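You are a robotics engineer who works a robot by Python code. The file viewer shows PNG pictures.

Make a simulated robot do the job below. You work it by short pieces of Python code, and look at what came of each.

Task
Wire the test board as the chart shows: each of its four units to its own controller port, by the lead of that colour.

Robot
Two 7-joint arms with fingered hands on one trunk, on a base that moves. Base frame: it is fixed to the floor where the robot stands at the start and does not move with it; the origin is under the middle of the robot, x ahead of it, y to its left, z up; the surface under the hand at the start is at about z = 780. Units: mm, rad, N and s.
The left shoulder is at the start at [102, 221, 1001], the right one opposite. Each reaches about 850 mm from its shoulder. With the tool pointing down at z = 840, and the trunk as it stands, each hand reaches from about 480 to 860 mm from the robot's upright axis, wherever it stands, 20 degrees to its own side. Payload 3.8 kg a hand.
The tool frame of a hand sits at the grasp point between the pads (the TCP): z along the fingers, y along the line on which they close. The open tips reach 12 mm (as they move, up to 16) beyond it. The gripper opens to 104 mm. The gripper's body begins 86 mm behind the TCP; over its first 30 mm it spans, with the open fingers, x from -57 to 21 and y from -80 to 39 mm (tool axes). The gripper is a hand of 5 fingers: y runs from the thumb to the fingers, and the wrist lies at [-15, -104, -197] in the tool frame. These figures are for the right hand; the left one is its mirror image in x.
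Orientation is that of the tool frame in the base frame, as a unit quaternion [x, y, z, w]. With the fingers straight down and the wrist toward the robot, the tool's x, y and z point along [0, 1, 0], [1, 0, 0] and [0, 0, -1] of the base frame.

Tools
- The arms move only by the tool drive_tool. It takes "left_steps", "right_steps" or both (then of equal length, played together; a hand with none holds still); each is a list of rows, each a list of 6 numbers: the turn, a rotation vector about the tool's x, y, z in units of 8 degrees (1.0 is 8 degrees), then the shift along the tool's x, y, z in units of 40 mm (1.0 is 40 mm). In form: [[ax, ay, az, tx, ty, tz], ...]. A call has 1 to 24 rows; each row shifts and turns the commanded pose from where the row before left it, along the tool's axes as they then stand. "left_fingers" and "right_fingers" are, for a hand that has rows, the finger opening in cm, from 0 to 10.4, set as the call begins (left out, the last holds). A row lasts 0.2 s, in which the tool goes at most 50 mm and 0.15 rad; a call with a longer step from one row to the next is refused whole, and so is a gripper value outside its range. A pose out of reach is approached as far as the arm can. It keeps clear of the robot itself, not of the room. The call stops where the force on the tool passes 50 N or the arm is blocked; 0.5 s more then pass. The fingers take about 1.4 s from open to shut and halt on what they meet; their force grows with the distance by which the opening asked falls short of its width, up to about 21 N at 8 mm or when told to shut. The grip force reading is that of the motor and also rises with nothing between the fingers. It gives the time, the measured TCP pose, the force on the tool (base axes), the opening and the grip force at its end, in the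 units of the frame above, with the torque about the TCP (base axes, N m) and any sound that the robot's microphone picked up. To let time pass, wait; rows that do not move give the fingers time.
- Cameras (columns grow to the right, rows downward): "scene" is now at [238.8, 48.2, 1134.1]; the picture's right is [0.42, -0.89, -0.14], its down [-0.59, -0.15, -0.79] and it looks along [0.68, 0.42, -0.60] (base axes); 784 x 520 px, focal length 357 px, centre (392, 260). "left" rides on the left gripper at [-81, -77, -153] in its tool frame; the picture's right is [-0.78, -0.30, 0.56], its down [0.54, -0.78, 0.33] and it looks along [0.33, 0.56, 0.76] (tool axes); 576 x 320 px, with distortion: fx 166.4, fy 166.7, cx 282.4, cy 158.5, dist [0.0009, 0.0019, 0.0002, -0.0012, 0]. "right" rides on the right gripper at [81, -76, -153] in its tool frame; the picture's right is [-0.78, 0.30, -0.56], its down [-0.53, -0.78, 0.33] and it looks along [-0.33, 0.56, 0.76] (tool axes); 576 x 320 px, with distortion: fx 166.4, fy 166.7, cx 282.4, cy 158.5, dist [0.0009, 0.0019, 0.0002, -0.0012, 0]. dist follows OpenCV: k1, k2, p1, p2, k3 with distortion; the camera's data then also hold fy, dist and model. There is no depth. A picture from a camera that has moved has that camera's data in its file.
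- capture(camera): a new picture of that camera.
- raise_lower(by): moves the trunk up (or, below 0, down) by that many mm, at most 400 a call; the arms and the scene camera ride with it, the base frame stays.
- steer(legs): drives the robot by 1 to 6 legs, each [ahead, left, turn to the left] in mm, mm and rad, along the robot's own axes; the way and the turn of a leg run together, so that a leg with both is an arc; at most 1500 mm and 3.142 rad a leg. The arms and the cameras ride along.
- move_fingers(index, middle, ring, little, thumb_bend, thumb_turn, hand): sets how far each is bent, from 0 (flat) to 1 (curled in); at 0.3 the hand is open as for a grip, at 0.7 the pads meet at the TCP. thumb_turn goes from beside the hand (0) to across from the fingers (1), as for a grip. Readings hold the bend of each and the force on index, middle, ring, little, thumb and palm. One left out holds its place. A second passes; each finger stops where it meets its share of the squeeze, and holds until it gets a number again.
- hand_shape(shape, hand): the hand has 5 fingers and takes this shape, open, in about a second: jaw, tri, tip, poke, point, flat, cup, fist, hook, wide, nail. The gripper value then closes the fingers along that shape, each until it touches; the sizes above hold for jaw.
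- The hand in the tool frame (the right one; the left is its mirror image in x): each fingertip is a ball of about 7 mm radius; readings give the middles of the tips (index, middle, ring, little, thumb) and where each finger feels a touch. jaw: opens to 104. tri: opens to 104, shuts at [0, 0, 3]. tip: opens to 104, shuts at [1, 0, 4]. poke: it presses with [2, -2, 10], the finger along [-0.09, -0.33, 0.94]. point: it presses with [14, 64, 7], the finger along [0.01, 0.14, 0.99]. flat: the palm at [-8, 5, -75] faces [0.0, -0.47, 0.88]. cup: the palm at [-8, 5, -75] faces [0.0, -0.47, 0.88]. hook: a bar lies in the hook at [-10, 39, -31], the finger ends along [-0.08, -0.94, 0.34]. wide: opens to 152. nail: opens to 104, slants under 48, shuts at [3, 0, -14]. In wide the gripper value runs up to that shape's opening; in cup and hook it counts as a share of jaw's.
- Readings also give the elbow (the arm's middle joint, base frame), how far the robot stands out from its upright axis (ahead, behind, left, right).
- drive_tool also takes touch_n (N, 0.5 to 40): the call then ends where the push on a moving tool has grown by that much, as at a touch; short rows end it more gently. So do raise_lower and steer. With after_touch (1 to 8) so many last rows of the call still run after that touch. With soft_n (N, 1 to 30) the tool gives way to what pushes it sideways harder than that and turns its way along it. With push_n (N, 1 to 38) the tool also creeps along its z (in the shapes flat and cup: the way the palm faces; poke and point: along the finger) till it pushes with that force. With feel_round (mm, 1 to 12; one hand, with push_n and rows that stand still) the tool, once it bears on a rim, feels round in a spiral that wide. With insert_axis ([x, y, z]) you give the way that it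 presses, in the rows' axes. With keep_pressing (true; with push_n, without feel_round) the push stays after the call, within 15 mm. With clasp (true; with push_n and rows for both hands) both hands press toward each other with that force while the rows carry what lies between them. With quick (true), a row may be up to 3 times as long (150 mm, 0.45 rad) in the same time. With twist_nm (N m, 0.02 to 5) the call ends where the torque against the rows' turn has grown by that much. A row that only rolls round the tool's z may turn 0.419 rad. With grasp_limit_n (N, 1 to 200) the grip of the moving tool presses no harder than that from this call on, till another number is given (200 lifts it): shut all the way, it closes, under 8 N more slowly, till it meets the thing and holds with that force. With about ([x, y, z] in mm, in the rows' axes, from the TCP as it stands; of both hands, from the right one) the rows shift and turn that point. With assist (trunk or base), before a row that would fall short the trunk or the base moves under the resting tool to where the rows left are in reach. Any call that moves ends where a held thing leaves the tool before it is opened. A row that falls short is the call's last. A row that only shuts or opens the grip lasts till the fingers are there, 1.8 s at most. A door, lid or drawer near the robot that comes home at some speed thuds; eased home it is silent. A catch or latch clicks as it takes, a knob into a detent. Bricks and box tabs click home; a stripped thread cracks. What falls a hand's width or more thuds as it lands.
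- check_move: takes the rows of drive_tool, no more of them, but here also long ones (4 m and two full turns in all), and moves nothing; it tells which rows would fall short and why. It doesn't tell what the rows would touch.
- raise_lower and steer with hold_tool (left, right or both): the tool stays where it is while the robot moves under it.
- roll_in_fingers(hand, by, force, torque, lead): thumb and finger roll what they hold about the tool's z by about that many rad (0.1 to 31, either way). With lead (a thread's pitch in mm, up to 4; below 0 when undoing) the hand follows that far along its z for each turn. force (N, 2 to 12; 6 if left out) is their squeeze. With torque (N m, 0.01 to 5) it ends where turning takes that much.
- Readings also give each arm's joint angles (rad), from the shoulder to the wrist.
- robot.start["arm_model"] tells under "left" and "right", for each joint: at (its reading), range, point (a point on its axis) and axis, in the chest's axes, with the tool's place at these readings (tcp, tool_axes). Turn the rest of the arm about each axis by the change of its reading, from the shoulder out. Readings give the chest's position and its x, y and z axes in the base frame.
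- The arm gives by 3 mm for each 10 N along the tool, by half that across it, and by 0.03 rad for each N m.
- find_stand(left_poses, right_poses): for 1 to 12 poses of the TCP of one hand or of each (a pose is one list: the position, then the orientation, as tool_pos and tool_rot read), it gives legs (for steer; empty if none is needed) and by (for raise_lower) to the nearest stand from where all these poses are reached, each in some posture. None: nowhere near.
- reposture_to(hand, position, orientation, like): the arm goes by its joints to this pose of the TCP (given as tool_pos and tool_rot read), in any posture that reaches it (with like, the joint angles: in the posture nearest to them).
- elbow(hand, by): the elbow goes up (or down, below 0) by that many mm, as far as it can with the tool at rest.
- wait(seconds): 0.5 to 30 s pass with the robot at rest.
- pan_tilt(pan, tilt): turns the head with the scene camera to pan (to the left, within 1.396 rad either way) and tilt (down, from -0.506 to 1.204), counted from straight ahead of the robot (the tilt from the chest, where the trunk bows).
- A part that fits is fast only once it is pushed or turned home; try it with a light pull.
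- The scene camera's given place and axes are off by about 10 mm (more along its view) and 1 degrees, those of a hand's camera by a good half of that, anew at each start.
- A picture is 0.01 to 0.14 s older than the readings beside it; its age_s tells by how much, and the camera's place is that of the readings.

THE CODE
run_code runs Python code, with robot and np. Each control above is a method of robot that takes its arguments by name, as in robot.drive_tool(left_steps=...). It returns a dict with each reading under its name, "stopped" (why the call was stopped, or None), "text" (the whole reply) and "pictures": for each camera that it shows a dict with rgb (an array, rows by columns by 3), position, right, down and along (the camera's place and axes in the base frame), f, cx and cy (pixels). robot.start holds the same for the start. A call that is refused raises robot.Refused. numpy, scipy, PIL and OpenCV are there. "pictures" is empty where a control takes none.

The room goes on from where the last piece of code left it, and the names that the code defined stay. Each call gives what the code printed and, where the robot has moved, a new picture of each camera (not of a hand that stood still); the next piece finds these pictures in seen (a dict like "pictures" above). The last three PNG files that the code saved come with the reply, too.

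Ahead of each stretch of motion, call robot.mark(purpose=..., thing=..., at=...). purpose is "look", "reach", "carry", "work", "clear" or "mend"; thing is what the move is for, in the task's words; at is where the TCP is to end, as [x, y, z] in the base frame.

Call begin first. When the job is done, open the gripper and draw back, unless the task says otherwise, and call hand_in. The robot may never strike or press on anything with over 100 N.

Request:
begin()

```text
The code runs in /workdir/runs/start0.
time_s: 0.0
left_tool_pos: [412.9, 435.2, 1111.5]
left_tool_rot: [0.706, 0.708, 0.0, -0.001]
left_ft_force: [-0.3, 0.4, 0.6]
left_torque: [-0.05, -0.01, 0.01]
left_gripper_width: 103.7
left_finger_force: 0.0
left_shape: jaw
left_bend: [0.3, 0.3, 0.3, 0.3, 0.3, 0.97]
left_finger forces: [0.1, 0.0, 0.0, 0.1, 0.0, 0.1]
left_fingertips: [[-5.2, 57.9, 3.3], [11.0, 59.3, 3.2], [28.2, 60.2, 0.2], [43.4, 57.2, -18.8], [0.4, -58.9, 3.1]]
left_joint angles: [0.565, 1.66, 0.702, 1.789, 1.719, -1.834, 0.284]
left_elbow: [112.1, 511.7, 1049.3]
right_tool_pos: [594.5, 30.4, 1113.8]
right_tool_rot: [0.707, 0.707, 0.0, -0.001]
right_ft_force: [0.0, -0.5, 0.0]
right_torque: [0.02, 0.01, -0.02]
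right_gripper_width: 103.7
right_finger_force: 0.2
right_shape: jaw
right_bend: [0.3, 0.3, 0.3, 0.3, 0.3, 0.97]
right_finger forces: [0.0, 0.0, 0.1, 0.1, 0.0, 0.0]
right_fingertips: [[6.3, 58.8, 2.6], [-10.6, 59.2, 4.5], [-27.5, 58.7, -0.1], [-43.6, 56.9, -19.2], [-0.2, -59.2, 1.5]]
right_joint angles: [2.332, 0.127, -1.185, 1.166, -1.916, 1.805, -2.185]
right_elbow: [361.7, -232.7, 1133.3]
trunk travel left (down, up): [-100.0, 356.0]
robot x, y, heading: [-3.5, 2.7, 0.0]
stands out: [671.0, 323.0, 572.0, 308.0]
chest position: [64.4, 0.3, 1014.6]
chest axes: [[0.9459, 0.0, -0.3246], [0.0, 1.0, -0.0001], [0.3246, 0.0001, 0.9459]]
head pan, tilt: [0.464, 0.351]
at 0 s; pictures: scene, right, left
```

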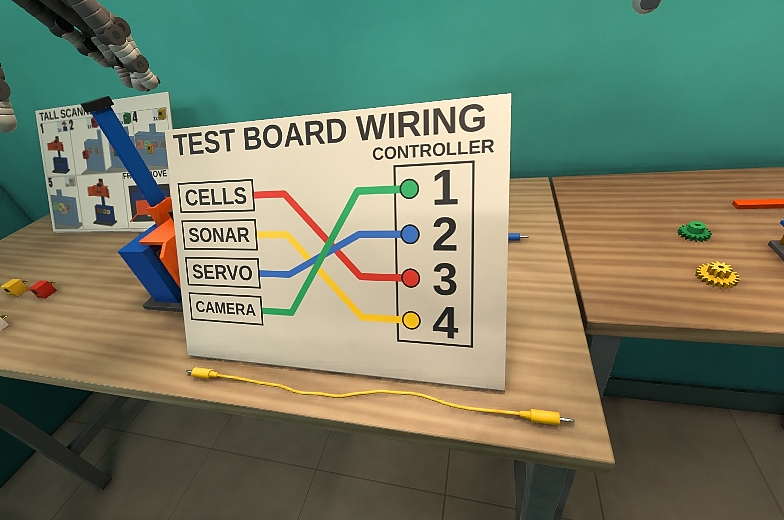

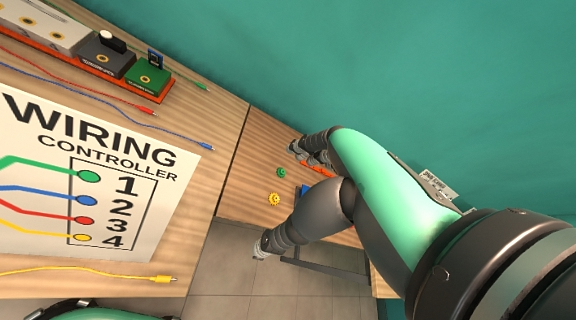

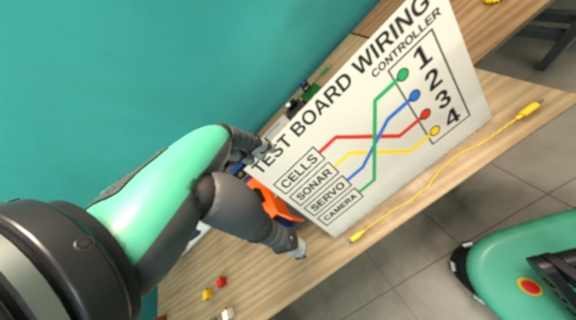

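```python
import numpy as np, cv2, json
from PIL import Image
s=robot.start
print(s.keys())
for k,v in s.items():
    if k not in('pictures','text'): print(k,v)
for c,p in s['pictures'].items():
    print(c,{k:v for k,v in p.items() if k!='rgb'})
def save(p,name,scale=2,crop=None):
    im=p['rgb'] if isinstance(p,dict) else p
    if crop: im=im[crop[1]:crop[3],crop[0]:crop[2]]
    im=cv2.resize(im,None,fx=scale,fy=scale,interpolation=cv2.INTER_CUBIC)
    Image.fromarray(im).save(name)
save(s['pictures']['right'],'r.png',3)
save(s['pictures']['left'],'l.png',3)
save(s['pictures']['scene'],'s.png',2)
print([m for m in dir(robot) if not m.startswith('_')])
```

```text
dict_keys(['stopped', 'text', 'time_s', 'left_tool_pos', 'left_tool_rot', 'left_ft_force', 'left_torque', 'left_gripper_width', 'left_finger_force', 'left_shape', 'left_bend', 'left_finger forces', 'left_fingertips', 'left_joint angles', 'left_elbow', 'right_tool_pos', 'right_tool_rot', 'right_ft_force', 'right_torque', 'right_gripper_width', 'right_finger_force', 'right_shape', 'right_bend', 'right_finger forces', 'right_fingertips', 'right_joint angles', 'right_elbow', 'trunk travel left (down, up)', 'robot x, y, heading', 'stands out', 'chest position', 'chest axes', 'head pan, tilt', 'pictures', 'arm_model'])
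stopped None
time_s 0.0
left_tool_pos [412.9, 435.2, 1111.5]
left_tool_rot [0.706, 0.708, 0.0, -0.001]
left_ft_force [-0.3, 0.4, 0.6]
left_torque [-0.05, -0.01, 0.01]
left_gripper_width 103.7
left_finger_force 0.0
left_shape jaw
left_bend [0.3, 0.3, 0.3, 0.3, 0.3, 0.97]
left_finger forces [0.1, 0.0, 0.0, 0.1, 0.0, 0.1]
left_fingertips [[-5.2, 57.9, 3.3], [11.0, 59.3, 3.2], [28.2, 60.2, 0.2], [43.4, 57.2, -18.8], [0.4, -58.9, 3.1]]
left_joint angles [0.565, 1.66, 0.702, 1.789, 1.719, -1.834, 0.284]
left_elbow [112.1, 511.7, 1049.3]
right_tool_pos [594.5, 30.4, 1113.8]
right_tool_rot [0.707, 0.707, 0.0, -0.001]
right_ft_force [0.0, -0.5, 0.0]
right_torque [0.02, 0.01, -0.02]
right_gripper_width 103.7
right_finger_force 0.2
right_shape jaw
right_bend [0.3, 0.3, 0.3, 0.3, 0.3, 0.97]
right_finger forces [0.0, 0.0, 0.1, 0.1, 0.0, 0.0]
right_fingertips [[6.3, 58.8, 2.6], [-10.6, 59.2, 4.5], [-27.5, 58.7, -0.1], [-43.6, 56.9, -19.2], [-0.2, -59.2, 1.5]]
right_joint angles [2.332, 0.127, -1.185, 1.166, -1.916, 1.805, -2.185]
right_elbow [361.7, -232.7, 1133.3]
trunk travel left (down, up) [-100.0, 356.0]
robot x, y, heading [-3.5, 2.7, 0.0]
stands out [671.0, 323.0, 572.0, 308.0]
chest position [64.4, 0.3, 1014.6]
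chest axes [[0.9459, 0.0, -0.3246], [0.0, 1.0, -0.0001], [0.3246, 0.0001, 0.9459]]
head pan, tilt [0.464, 0.351]
arm_model {'left': {'at': [0.56601, 1.66016, 0.70092, 1.78914, 1.71845, -1.83347, 0.28519], 'range': [[-1.15192, 2.96706], [-0.40143, 2.56563], [-2.56563, 2.56563], [0.03491, 2.51327], [-2.86234, 2.86234], [-2.00713, 2.00713], [-3.00197, 3.00197]], 'point': [[39.6, 151.9, 0.2], [39.6, 221.0, 0.2], [35.4, 308.2, 6.8], [34.5, 510.1, 50.4], [66.9, 509.9, 154.5], [134.6, 449.3, 358.2], [180.2, 449.2, 327.4]], 'axis': [[0.0, -1.0, -0.0001], [0.8439, 0.0, 0.5365], [0.0479, -0.996, -0.0754], [0.9526, 0.0683, -0.2964], [-0.3036, 0.2721, -0.9131], [-0.1582, -0.9594, -0.2333], [-0.8285, 0.0005, 0.56]], 'slides': [False, False, False, False, False, False, False], 'tcp': [297.4, 434.2, 205.5], 'tool_axes': [[0.0008, 1.0, 0.0003], [0.9458, -0.0008, 0.3246], [0.3246, 0.0, -0.9458]]}, 'right': {'at': [2.33193, 0.12723, -1.1849, 1.16658, -1.91567, 1.80502, -2.1848], 'range': [[-1.15192, 2.96706], [-0.40143, 2.56563], [-2.56563, 2.56563], [0.03491, 2.51327], [-2.86234, 2.86234], [-2.00713, 2.00713], [-3.00197, 3.00197]], 'point': [[39.6, -152.2, 0.1], [39.6, -221.2, 0.1], [102.5, -232.4, 60.1], [244.1, -231.1, 210.4], [278.5, -161.8, 287.3], [305.6, 15.5, 419.9], [351.2, 15.5, 389.0]], 'axis': [[0.0, -1.0, -0.0001], [0.6899, 0.0001, -0.7239], [0.718, -0.127, 0.6844], [-0.6738, -0.3735, 0.6376], [0.1218, 0.7949, 0.5943], [-0.4582, 0.5762, -0.6768], [0.8281, 0.0002, -0.5605]], 'slides': [False, False, False, False, False, False, False], 'tcp': [468.4, 30.5, 267.1], 'tool_axes': [[-0.0001, 1.0, 0.0001], [0.946, 0.0001, 0.3241], [0.3241, 0.0002, -0.946]]}}
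scene {'position': array([ 238.8,   48.2, 1134.1]), 'right': array([ 0.4229, -0.8945, -0.145 ]), 'down': array([-0.595 , -0.1535, -0.7889]), 'along': array([ 0.6834,  0.4199, -0.5972]), 'f': 357.1, 'cx': 392.0, 'cy': 260.0, 'age_s': 0.125}
right {'position': array([ 517.5,  112.3, 1267.4]), 'right': array([ 0.2972, -0.7754,  0.5571]), 'down': array([-0.7762, -0.536 , -0.332 ]), 'along': array([ 0.556 , -0.3337, -0.7612]), 'f': 166.4, 'cx': 282.4, 'cy': 158.5, 'fy': 166.7, 'dist': array([ 0.0009,  0.0019,  0.0002, -0.0012,  0.    ]), 'model': 'radial', 'age_s': 0.121}
left {'position': array([ 337.4,  354.2, 1264.6]), 'right': array([-0.2967, -0.7765, -0.5558]), 'down': array([-0.7763,  0.5352, -0.3333]), 'along': array([ 0.5563,  0.3326, -0.7616]), 'f': 166.4, 'cx': 282.4, 'cy': 158.5, 'fy': 166.7, 'dist': array([ 0.0009,  0.0019,  0.0002, -0.0012,  0.    ]), 'model': 'radial', 'age_s': 0.127}
['Refused', 'start']
at 0 s; pictures: r.png, l.png, s.png
```

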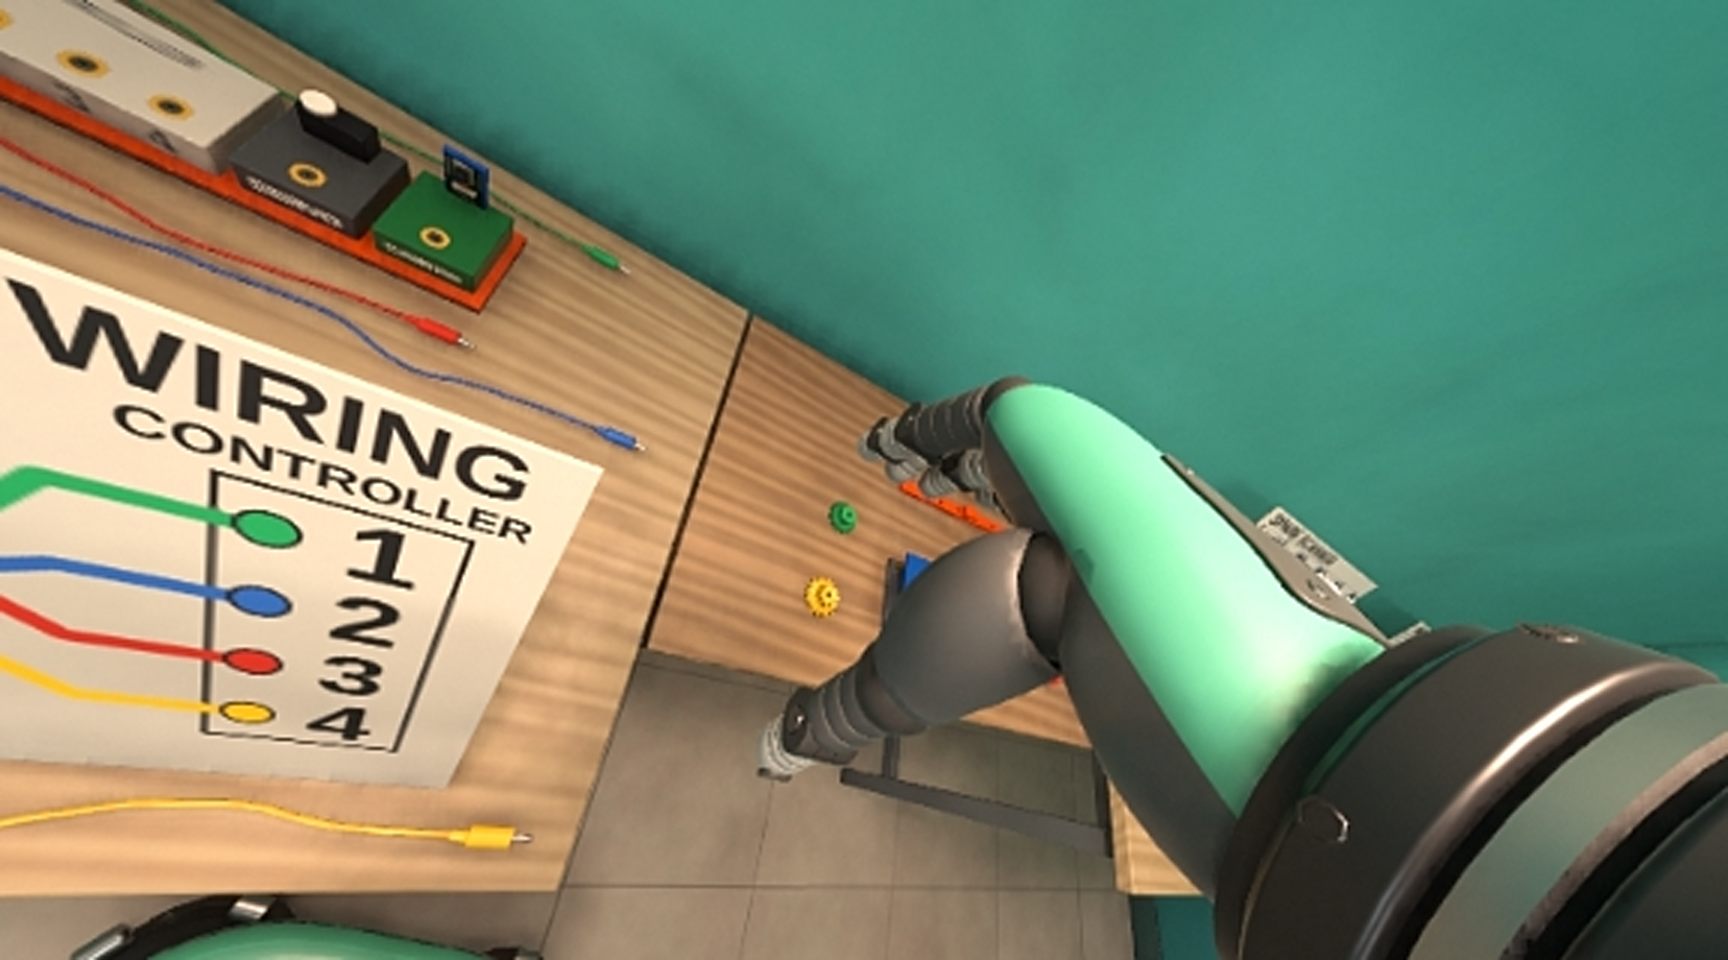

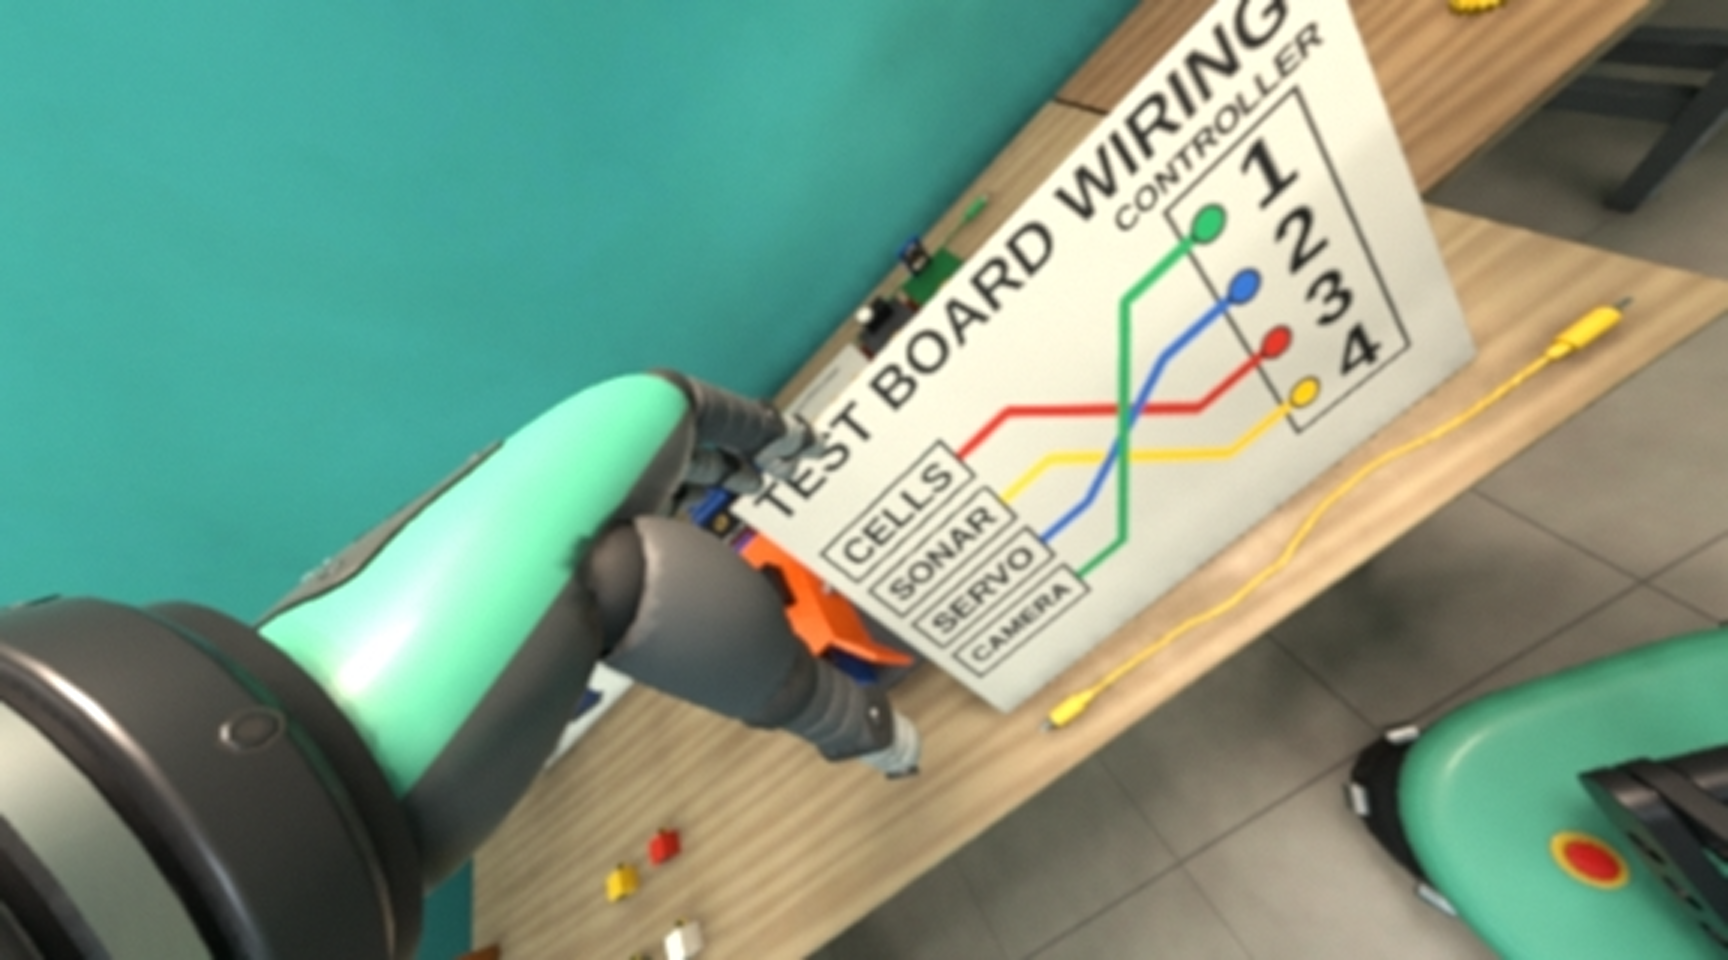

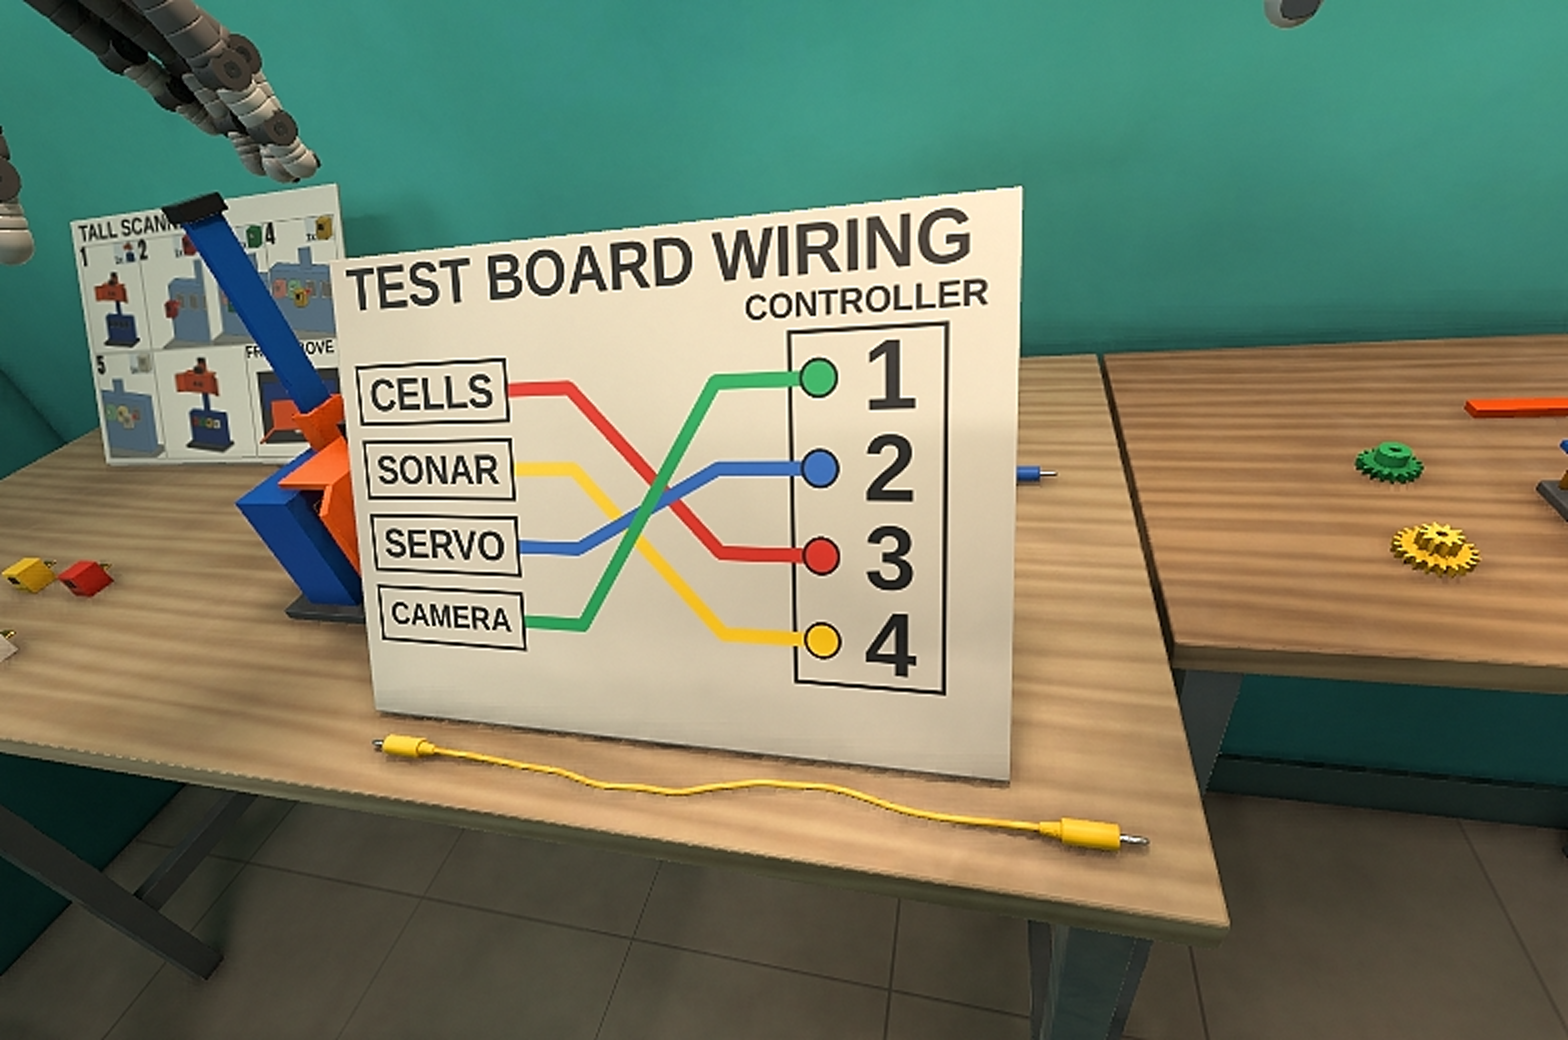

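```python
from scipy.spatial.transform import Rotation as R
def ray(p,u,v):
    if 'dist' in p:
        K=np.array([[p['f'],0,p['cx']],[0,p['fy'],p['cy']],[0,0,1]])
        x,y=cv2.undistortPoints(np.array([[[u,v]]],float),K,np.array(p['dist'])).ravel()
    else:
        x,y=(u-p['cx'])/p['f'],(v-p['cy'])/p['f']
    d=np.array(p['along'])+x*np.array(p['right'])+y*np.array(p['down'])
    return np.array(p['position'],float),d/np.linalg.norm(d)
def onz(p,u,v,z=780):
    o,d=ray(p,u,v); return o+d*(z-o[2])/d[2]
def tri(obs):
    A=np.zeros((3,3));b=np.zeros(3);rs=[]
    for p,u,v in obs:
        o,d=ray(p,u,v);M=np.eye(3)-np.outer(d,d);A+=M;b+=M@o;rs.append((o,M))
    X=np.linalg.solve(A,b)
    return X,[round(float(np.linalg.norm(M@(X-o))),1) for o,M in rs]
def proj(p,X):
    d=np.array(X,float)-p['position']
    x,y,z=d@p['right'],d@p['down'],d@p['along']
    x/=z;y/=z
    if 'dist' in p:
        k1,k2,p1,p2,k3=p['dist'];r2=x*x+y*y;f=1+k1*r2+k2*r2*r2
        x,y=x*f+2*p1*x*y+p2*(r2+2*x*x),y*f+p1*(r2+2*y*y)+2*p2*x*y
    return np.array([p['cx']+p['f']*x,p['cy']+p.get('fy',p['f'])*y])
np.set_printoptions(precision=1,suppress=True,linewidth=150)
P0=s['pictures'];S,Rr,L=P0['scene'],P0['right'],P0['left']
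print('chart TR',tri([(S,511,93),(Rr,201,156)]))
print('chart BR',tri([(S,505,390),(Rr,149,262),(L,492,118)]))
print('chart BL',tri([(S,188,355),(L,335,237)]))
print('chart TL',tri([(S,166,130),(L,244,170)]))
print('yel R plug',tri([(S,545,417),(Rr,163,279),(L,530,109)]))
print('yel L plug',tri([(S,201,373),(L,357,236)]))
print('blue R tip',tri([(S,527,237),(Rr,215,149)]))
print('table corner',onz(S,614,463),onz(S,550,177),onz(Rr,186,297),onz(Rr,250,105), onz(S,0,370))
for n,(u,v),z in [('blue',(207,146),787),('red',(146,110),787),('green',(202,86),787),('board corner',(160,103),785),('board c2',(175,80),785),('green sock',(145,79),815),('grey sock',(102,58),815),('p4',(57,35),825),('p3',(28,21),825)]:
    print(n,onz(Rr,u,v,z))
print('tower top',onz(S,98,103,1000),'base',onz(S,145,305))
```

```text
chart TR (array([ 611.9,  118.9, 1040.2]), [5.1, 5.1])
chart BR (array([464.4,  87. , 785.6]), [8.4, 9.3, 2.1])
chart BL (array([384. , 510.2, 758.7]), [1.9, 1.9])
chart TL (array([ 543.5,  551.4, 1028.5]), [0.6, 0.6])
yel R plug (array([445.5,  46. , 791.1]), [8.3, 9.6, 2.7])
yel L plug (array([365.3, 452.9, 768.2]), [1.5, 1.5])
blue R tip (array([762.8, 110.2, 775.5]), [7.5, 7.5])
table corner [428.4 -21.5 780. ] [986.1  92.5 780. ] [425.2  -6.5 780. ] [994.8 105.3 780. ] [257.5 752.5 780. ]
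blue [750.7 140.1 787. ]
red [748.7 307.3 787. ]
green [924.3 260.2 787. ]
board corner [789.  300.1 785. ]
board c2 [882.8 320.9 785. ]
green sock [807.8 350.1 815. ]
grey sock [790.9 431.7 815. ]
p4 [772.7 494.9 825. ]
p3 [764.4 532.1 825. ]
tower top [ 849.8 1301.2 1000. ] base [426.4 653.5 780. ]
at 0 s; pictures: none, as the robot has not moved
```

```python
robot.mark(purpose="look",thing="test board behind the chart",at=[595,30,1414])
r=robot.raise_lower(by=300)
print(r['text'])
```

```text
time_s: 4.4
left_tool_pos: [413.6, 434.9, 1409.5]
left_tool_rot: [0.708, 0.706, -0.002, 0.003]
left_ft_force: [0.2, -0.1, 0.5]
left_torque: [-0.03, 0.0, -0.01]
left_gripper_width: 103.7
left_finger_force: 0.2
left_shape: jaw
left_bend: [0.3, 0.3, 0.3, 0.3, 0.3, 0.97]
left_finger forces: [0.0, 0.0, 0.1, 0.0, 0.0, 0.0]
left_fingertips: [[-5.2, 57.9, 3.3], [11.0, 59.3, 3.2], [28.2, 60.2, 0.2], [43.4, 57.2, -18.8], [0.4, -58.9, 3.1]]
left_joint angles: [0.143, 1.932, 0.407, 1.639, 1.883, -1.419, 0.206]
left_elbow: [24.6, 489.9, 1443.0]
right_tool_pos: [594.0, 32.4, 1413.9]
right_tool_rot: [0.706, 0.708, 0.002, -0.001]
right_ft_force: [-0.2, 0.5, 0.2]
right_torque: [-0.02, 0.0, -0.01]
right_gripper_width: 103.7
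right_finger_force: 0.1
right_shape: jaw
right_bend: [0.3, 0.3, 0.3, 0.3, 0.3, 0.97]
right_finger forces: [0.0, 0.0, 0.1, 0.0, 0.1, 0.0]
right_fingertips: [[6.3, 58.8, 2.6], [-10.6, 59.2, 4.5], [-27.5, 58.7, -0.1], [-43.6, 56.9, -19.2], [-0.2, -59.2, 1.5]]
right_joint angles: [2.077, -0.028, -1.471, 0.714, -1.745, 1.52, -2.403]
right_elbow: [269.3, -182.4, 1471.3]
trunk travel left (down, up): [-400.0, 56.0]
robot x, y, heading: [-3.5, 2.7, 0.0]
stands out: [671.0, 323.0, 558.0, 290.0]
chest position: [-27.2, 0.6, 1328.1]
chest axes: [[0.9999, 0.0, -0.0107], [0.0, 1.0, -0.0002], [0.0107, 0.0002, 0.9999]]
head pan, tilt: [0.464, 0.351]
at 4 s; pictures: scene, right, left
```

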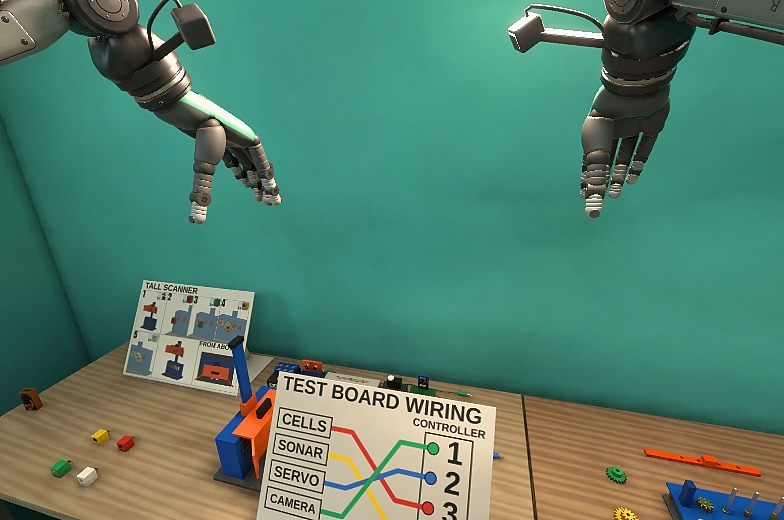

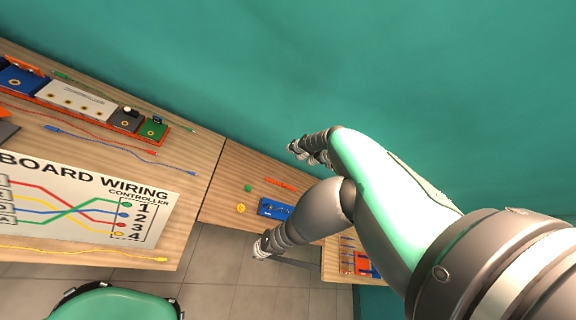

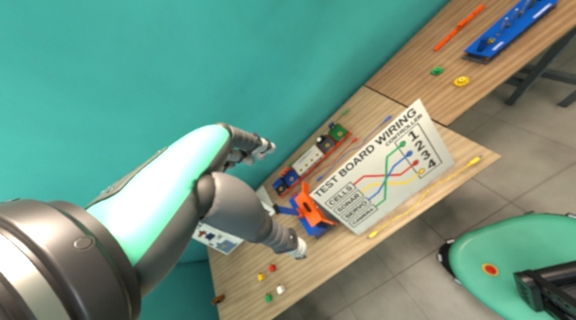

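```python
P1=dict(seen)
for c,p in P1.items(): print(c,p['position'],p['along'])
save(P1['right'],'r.png',6,(0,20,240,320))
save(P1['left'],'l.png',6,(230,80,510,270))
save(P1['scene'],'s.png',4,(110,270,560,520))
```

```text
scene [ 101.4   48.3 1496.9] [ 0.8  0.4 -0.4]
right [ 517.1  112.6 1566.9] [ 0.6 -0.3 -0.8]
left [ 337.4  356.5 1564.1] [ 0.6  0.3 -0.8]
at 4 s; pictures: r.png, l.png, s.png
```

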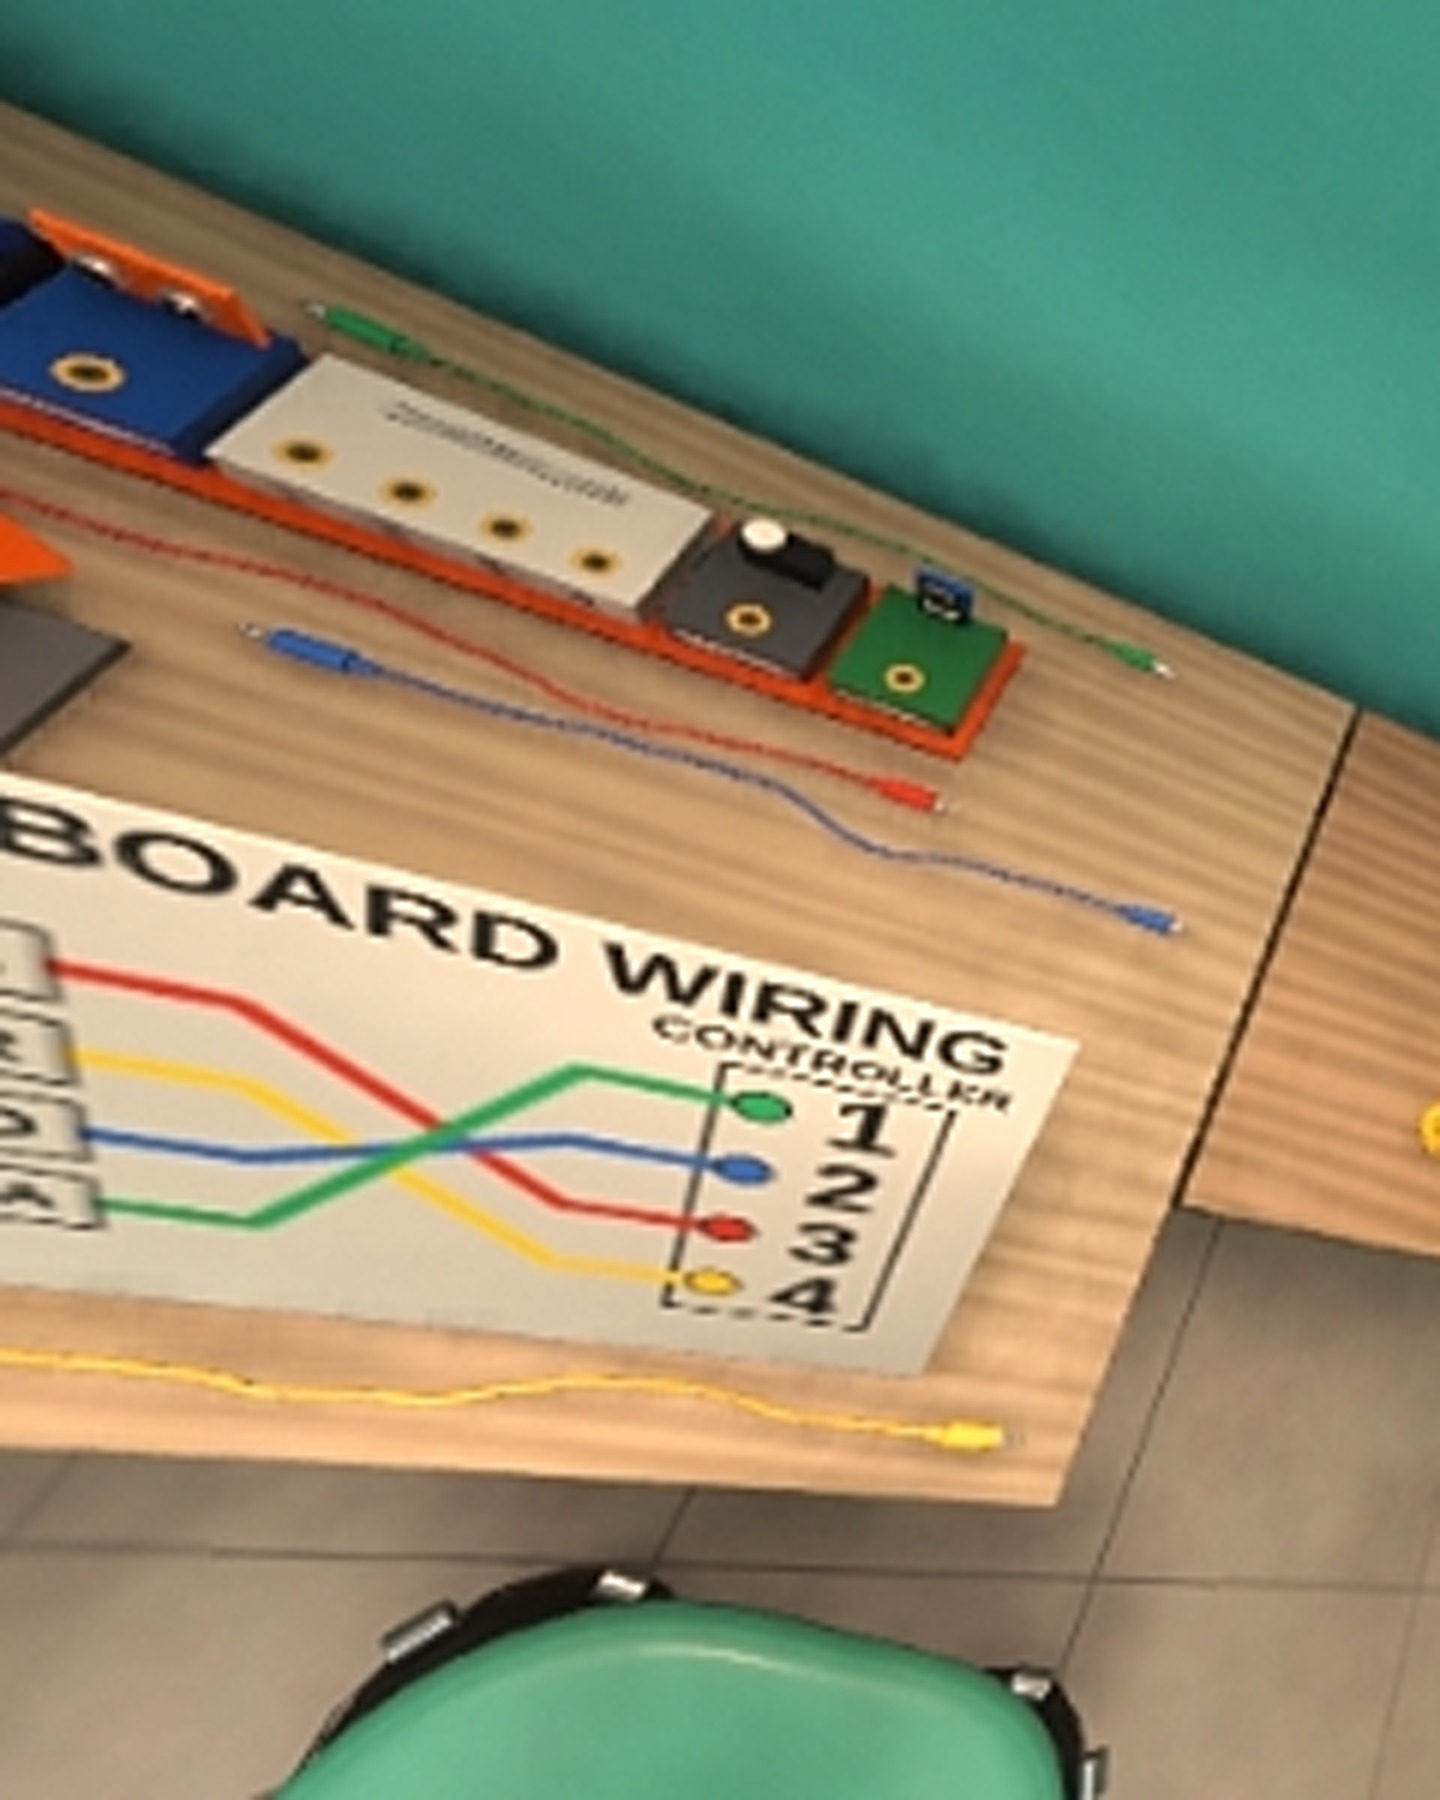

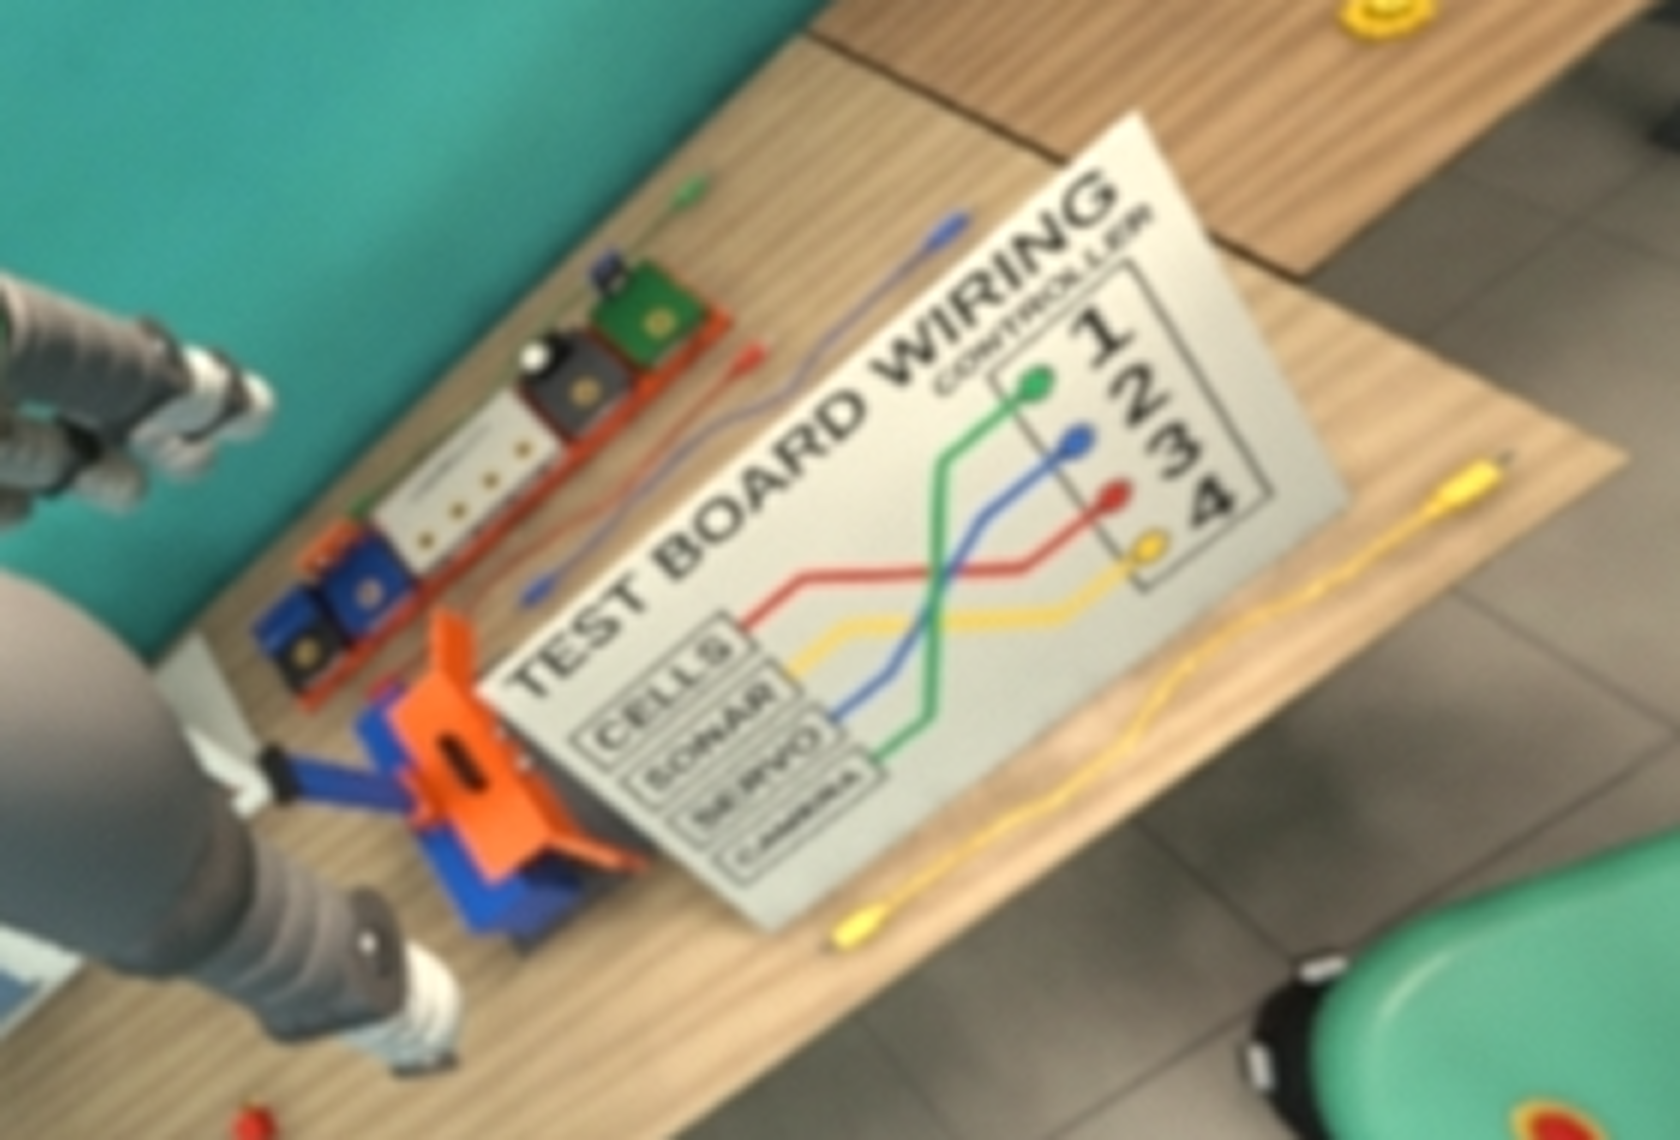

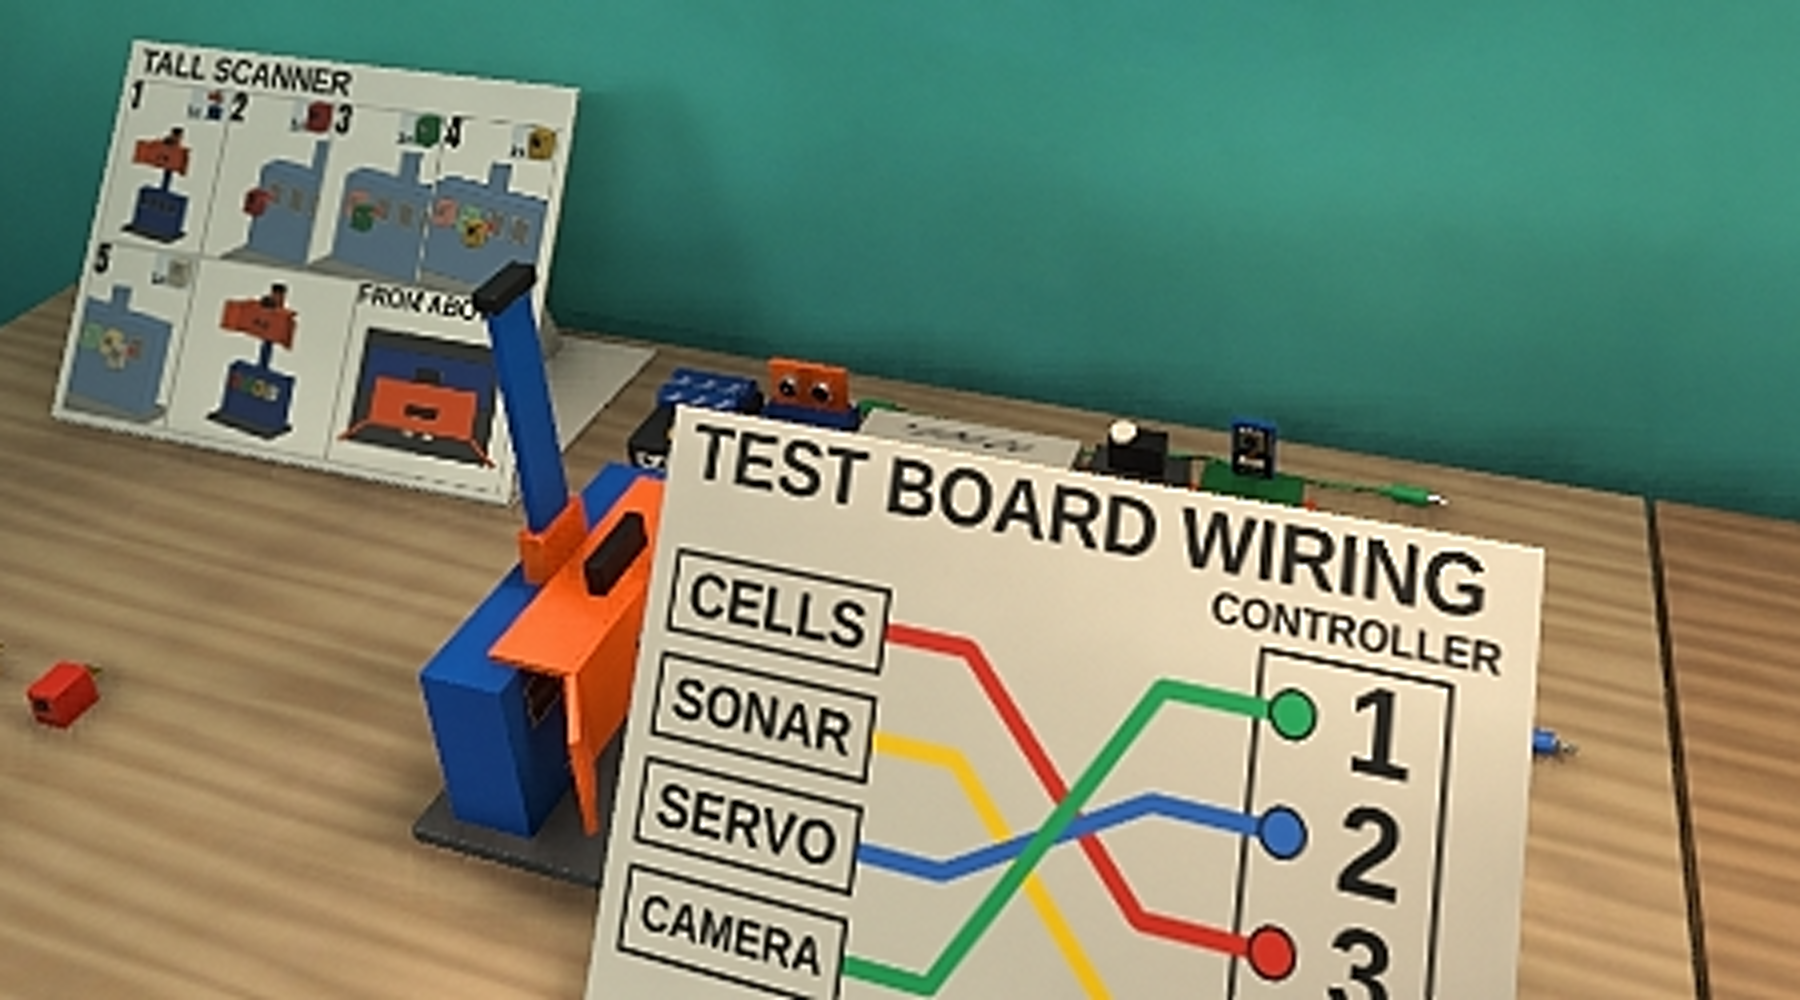

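```python
from scipy.optimize import least_squares
OBS=[]  # (camname, pic, name, u, v, sigma)
def add(cam,p,sc,off,d,sig=0.5):
    for n,(x,y) in d.items(): OBS.append((cam,p,n,x/sc+off[0],y/sc+off[1],sig))
add('right',P1['right'],6,(0,20),dict(sonar=(88,372),p1=(303,452),p2=(408,491),p3=(505,527),p4=(596,561),servo=(748,619),camera=(903,678),bFR=(962,757),bBR=(1023,648),gL=(360,330),gR=(1138,657),rR=(910,793),bL=(310,650),bR=(1150,918),cTR=(1078,1047),cBR=(921,1376),yR=(972,1436),tFR=(1056,1505),tBR=(1358,710),sc2=(130,647)))
add('left',P1['left'],6,(230,80),dict(cells=(306,652),sonar=(370,594),p1=(426,541),p2=(458,511),p3=(490,481),p4=(522,450),servo=(583,391),camera=(658,323),bFR=(733,322),bFL=(306,712),gR=(690,190),rR=(745,358),bR=(945,230),bL=(538,590),rL=(385,688),cTR=(1138,110),cBR=(1352,503),cBL=(770,932),cTL=(474,688),yR=(1470,483),yL=(858,925),tFR=(1630,458),tBR=(805,35),tower=(277,775),wingB=(445,610),wingF=(645,865),orB=(455,655),orF=(487,878)))
add('scene',P1['scene'],4,(110,270),dict(cTL=(677,406),cTR=(1544,549),tower=(503,285),gR=(1408,494),tBR=(1652,498),sc1=(413,830),orF=(490,657)))
add('scene',P0['scene'],2,(0,0),dict(cTL=(333,260),cTR=(1022,186),cBR=(1010,780),cBL=(376,711),yL=(402,746),yR=(1090,834),tFR=(1229,926),tBR=(1099,353),tower=(194,205),sc1=(287,611),orF=(280,486)))
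add('right',P0['right'],3,(0,0),dict(p3=(84,62),p4=(170,106),servo=(307,174),camera=(435,237),bFR=(480,311),bBR=(527,238),gR=(604,259),rR=(438,331),bR=(619,438),cTR=(603,470),cBR=(446,787),yR=(490,837),tFR=(558,891),tBR=(750,315)))
add('left',P0['left'],3,(0,0),dict(cBR=(1476,356),cBL=(1005,712),cTL=(730,510),yR=(1590,328),yL=(1070,708),gR=(975,210),tBR=(1055,98),cells=(721,522),wingF=(912,660)))
ZP=dict(tFR=0,tBR=0,cBR=0,cBL=0,yL=6,yR=6,gL=6,gR=6,rR=6,rL=6,bL=6,bR=6,bFR=4,bBR=4,bFL=4,sc1=6,sc2=6)
CAM={c:np.zeros(6) for c in('scene','left','right')}
def corr(p,e):
    M=np.array([p['right'],p['down'],p['along']],float).T
    q=dict(p);M2=M@R.from_rotvec(e[3:]).as_matrix()
    q['position']=np.array(p['position'],float)+M@e[:3];q['right'],q['down'],q['along']=M2.T
    return q
def bundle(verbose=True):
    names=sorted({o[2] for o in OBS});X0=[]
    for n in names:
        ob=[(o[1],o[3],o[4]) for o in OBS if o[2]==n]
        X0.append(tri(ob)[0] if len(ob)>1 else onz(*ob[0],800))
    cs=['scene','left','right'];idx={n:i for i,n in enumerate(names)}
    def f(x):
        E={c:x[6*i:6*i+6]*np.array([1,1,1,.001,.001,.001]) for i,c in enumerate(cs)};zt=x[18];X=x[19:].reshape(-1,3)
        cache={};res=[]
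        for c,p,n,u,v,sg in OBS:
            if id(p) not in cache: cache[id(p)]=corr(p,E[c])
            res+=list((proj(cache[id(p)],X[idx[n]])-[u,v])/sg)
        for c in cs:
            k=1 if c=='scene' else .55
            res+=list(E[c][:3]/(k*np.array([6,6,10])))+list(E[c][3:]/(k*.012))
        res.append((zt-780)/3)
        for n,h in ZP.items():
            if n in idx: res.append((X[idx[n],2]-zt-h)/1.)
        for i in range(len(names)): res.append((X[i,2]-850)/500)
        return np.array(res)
    o=least_squares(f,np.r_[np.zeros(18),780,np.ravel(X0)],loss='soft_l1')
    for i,c in enumerate(cs): CAM[c]=o.x[6*i:6*i+6]*np.array([1,1,1,.001,.001,.001])
    if verbose:
        print('cost',o.cost,'zt',o.x[18],o.x[:18].reshape(3,6))
        rr=o.fun[:2*len(OBS)].reshape(-1,2)
        print([(ob[0],ob[2],e.round(1)) for ob,e in zip(OBS,rr) if np.hypot(*e)>2.5])
    return {n:o.x[19:].reshape(-1,3)[i] for n,i in idx.items()},o.x[18]
PT,zt=bundle()
U=PT['tBR']-PT['tFR'];U[2]=0;U/=np.linalg.norm(U);V=np.array([-U[1],U[0],0]);O=PT['tFR']*[1,1,0]
print('ang',np.degrees(np.arctan2(U[1],U[0])))
def T(X): return np.array([(X-O)@U,(X-O)@V,X[2]])
def W(t): return O+t[0]*U+t[1]*V+np.array([0,0,t[2]])
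for n,X in PT.items(): print(n,X,T(X))
print('robot',T(np.array([-3.5,2.7,0])))
save(P1['left'],'l.png',6,(420,190,576,320))
save(P1['right'],'r.png',10,(0,50,80,170))
```

```text
cost 30.47951349276198 zt 782.3012105632198 [[ -9.4  -1.2  -3.1   6.2   1.6  15.7]
 [  3.1   1.    5.2   3.6   4.3   8.8]
 [  1.5  -2.    4.  -13.7   5.1 -11.1]]
[]
ang 10.988480196075248
bBR [876.4 308.3 786.4] [505.8 228.9 786.4]
bFL [681.6 778.8 786.3] [404.3 728.  786.3]
bFR [781.9 287.6 786.2] [409.1 226.6 786.2]
bL [666.9 537.1 788.4] [343.8 493.4 788.4]
bR [746.2 133.2 788.2] [344.6  81.8 788.2]
cBL [379.3 501.7 782.2] [ 54.7 513.6 782.2]
cBR [461.3  88.2 784.2] [ 56.4  91.9 784.2]
cTL [ 529.1  532.4 1043. ] [ 207.7  515.1 1043. ]
cTR [ 608.6  118.2 1045. ] [ 206.7   93.3 1045. ]
camera [799.5 336.2 818.4] [435.7 270.9 818.4]
cells [718.3 741.3 817.6] [433.2 684.1 817.6]
gL [832.3 654.8 788.3] [528.6 577.5 788.3]
gR [913.7 250.1 788.1] [531.3 164.7 788.1]
orB [629.5 601.9 850. ] [319.5 564.2 850. ]
orF [462.5 625.4 898.9] [160.  619.1 898.9]
p1 [746.3 595.2 819.7] [432.8 535.3 819.7]
p2 [753.9 557.5 820. ] [433.  496.9 820. ]
p3 [762.3 521.1 818.5] [434.4 459.6 818.5]
p4 [769.4 483.9 818.4] [434.3 421.7 818.4]
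rL [661.6 695.3 788.3] [368.7 649.7 788.3]
rR [744.2 295.7 788.1] [373.7 241.7 788.1]
sc1 [427.7 670.3 788.2] [134.3 669.8 788.2]
sc2 [633.8 577.4 788.3] [319.  539.4 788.3]
servo [783.9 415.4 817.6] [435.5 351.7 817.6]
sonar [731.9 662.8 820.9] [431.5 604.5 820.9]
tBR [986.1  96.4 782.6] [573.2   0.  782.6]
tFR [423.5 -12.8 781.1] [  0.    0.  781.1]
tower [ 528.4  645.7 1082.7] [ 228.5  626.5 1082.7]
wingB [666.6 594.3 850. ] [354.4 549.7 850. ]
wingF [440.7 542.3 837.5] [122.7 541.7 837.5]
yL [362.  449.8 788.4] [ 27.8 465.9 788.4]
yR [442.7  46.5 788.5] [ 30.2  54.6 788.5]
robot [-416.2   96.6    0. ]
at 4 s; pictures: l.png, r.png
```

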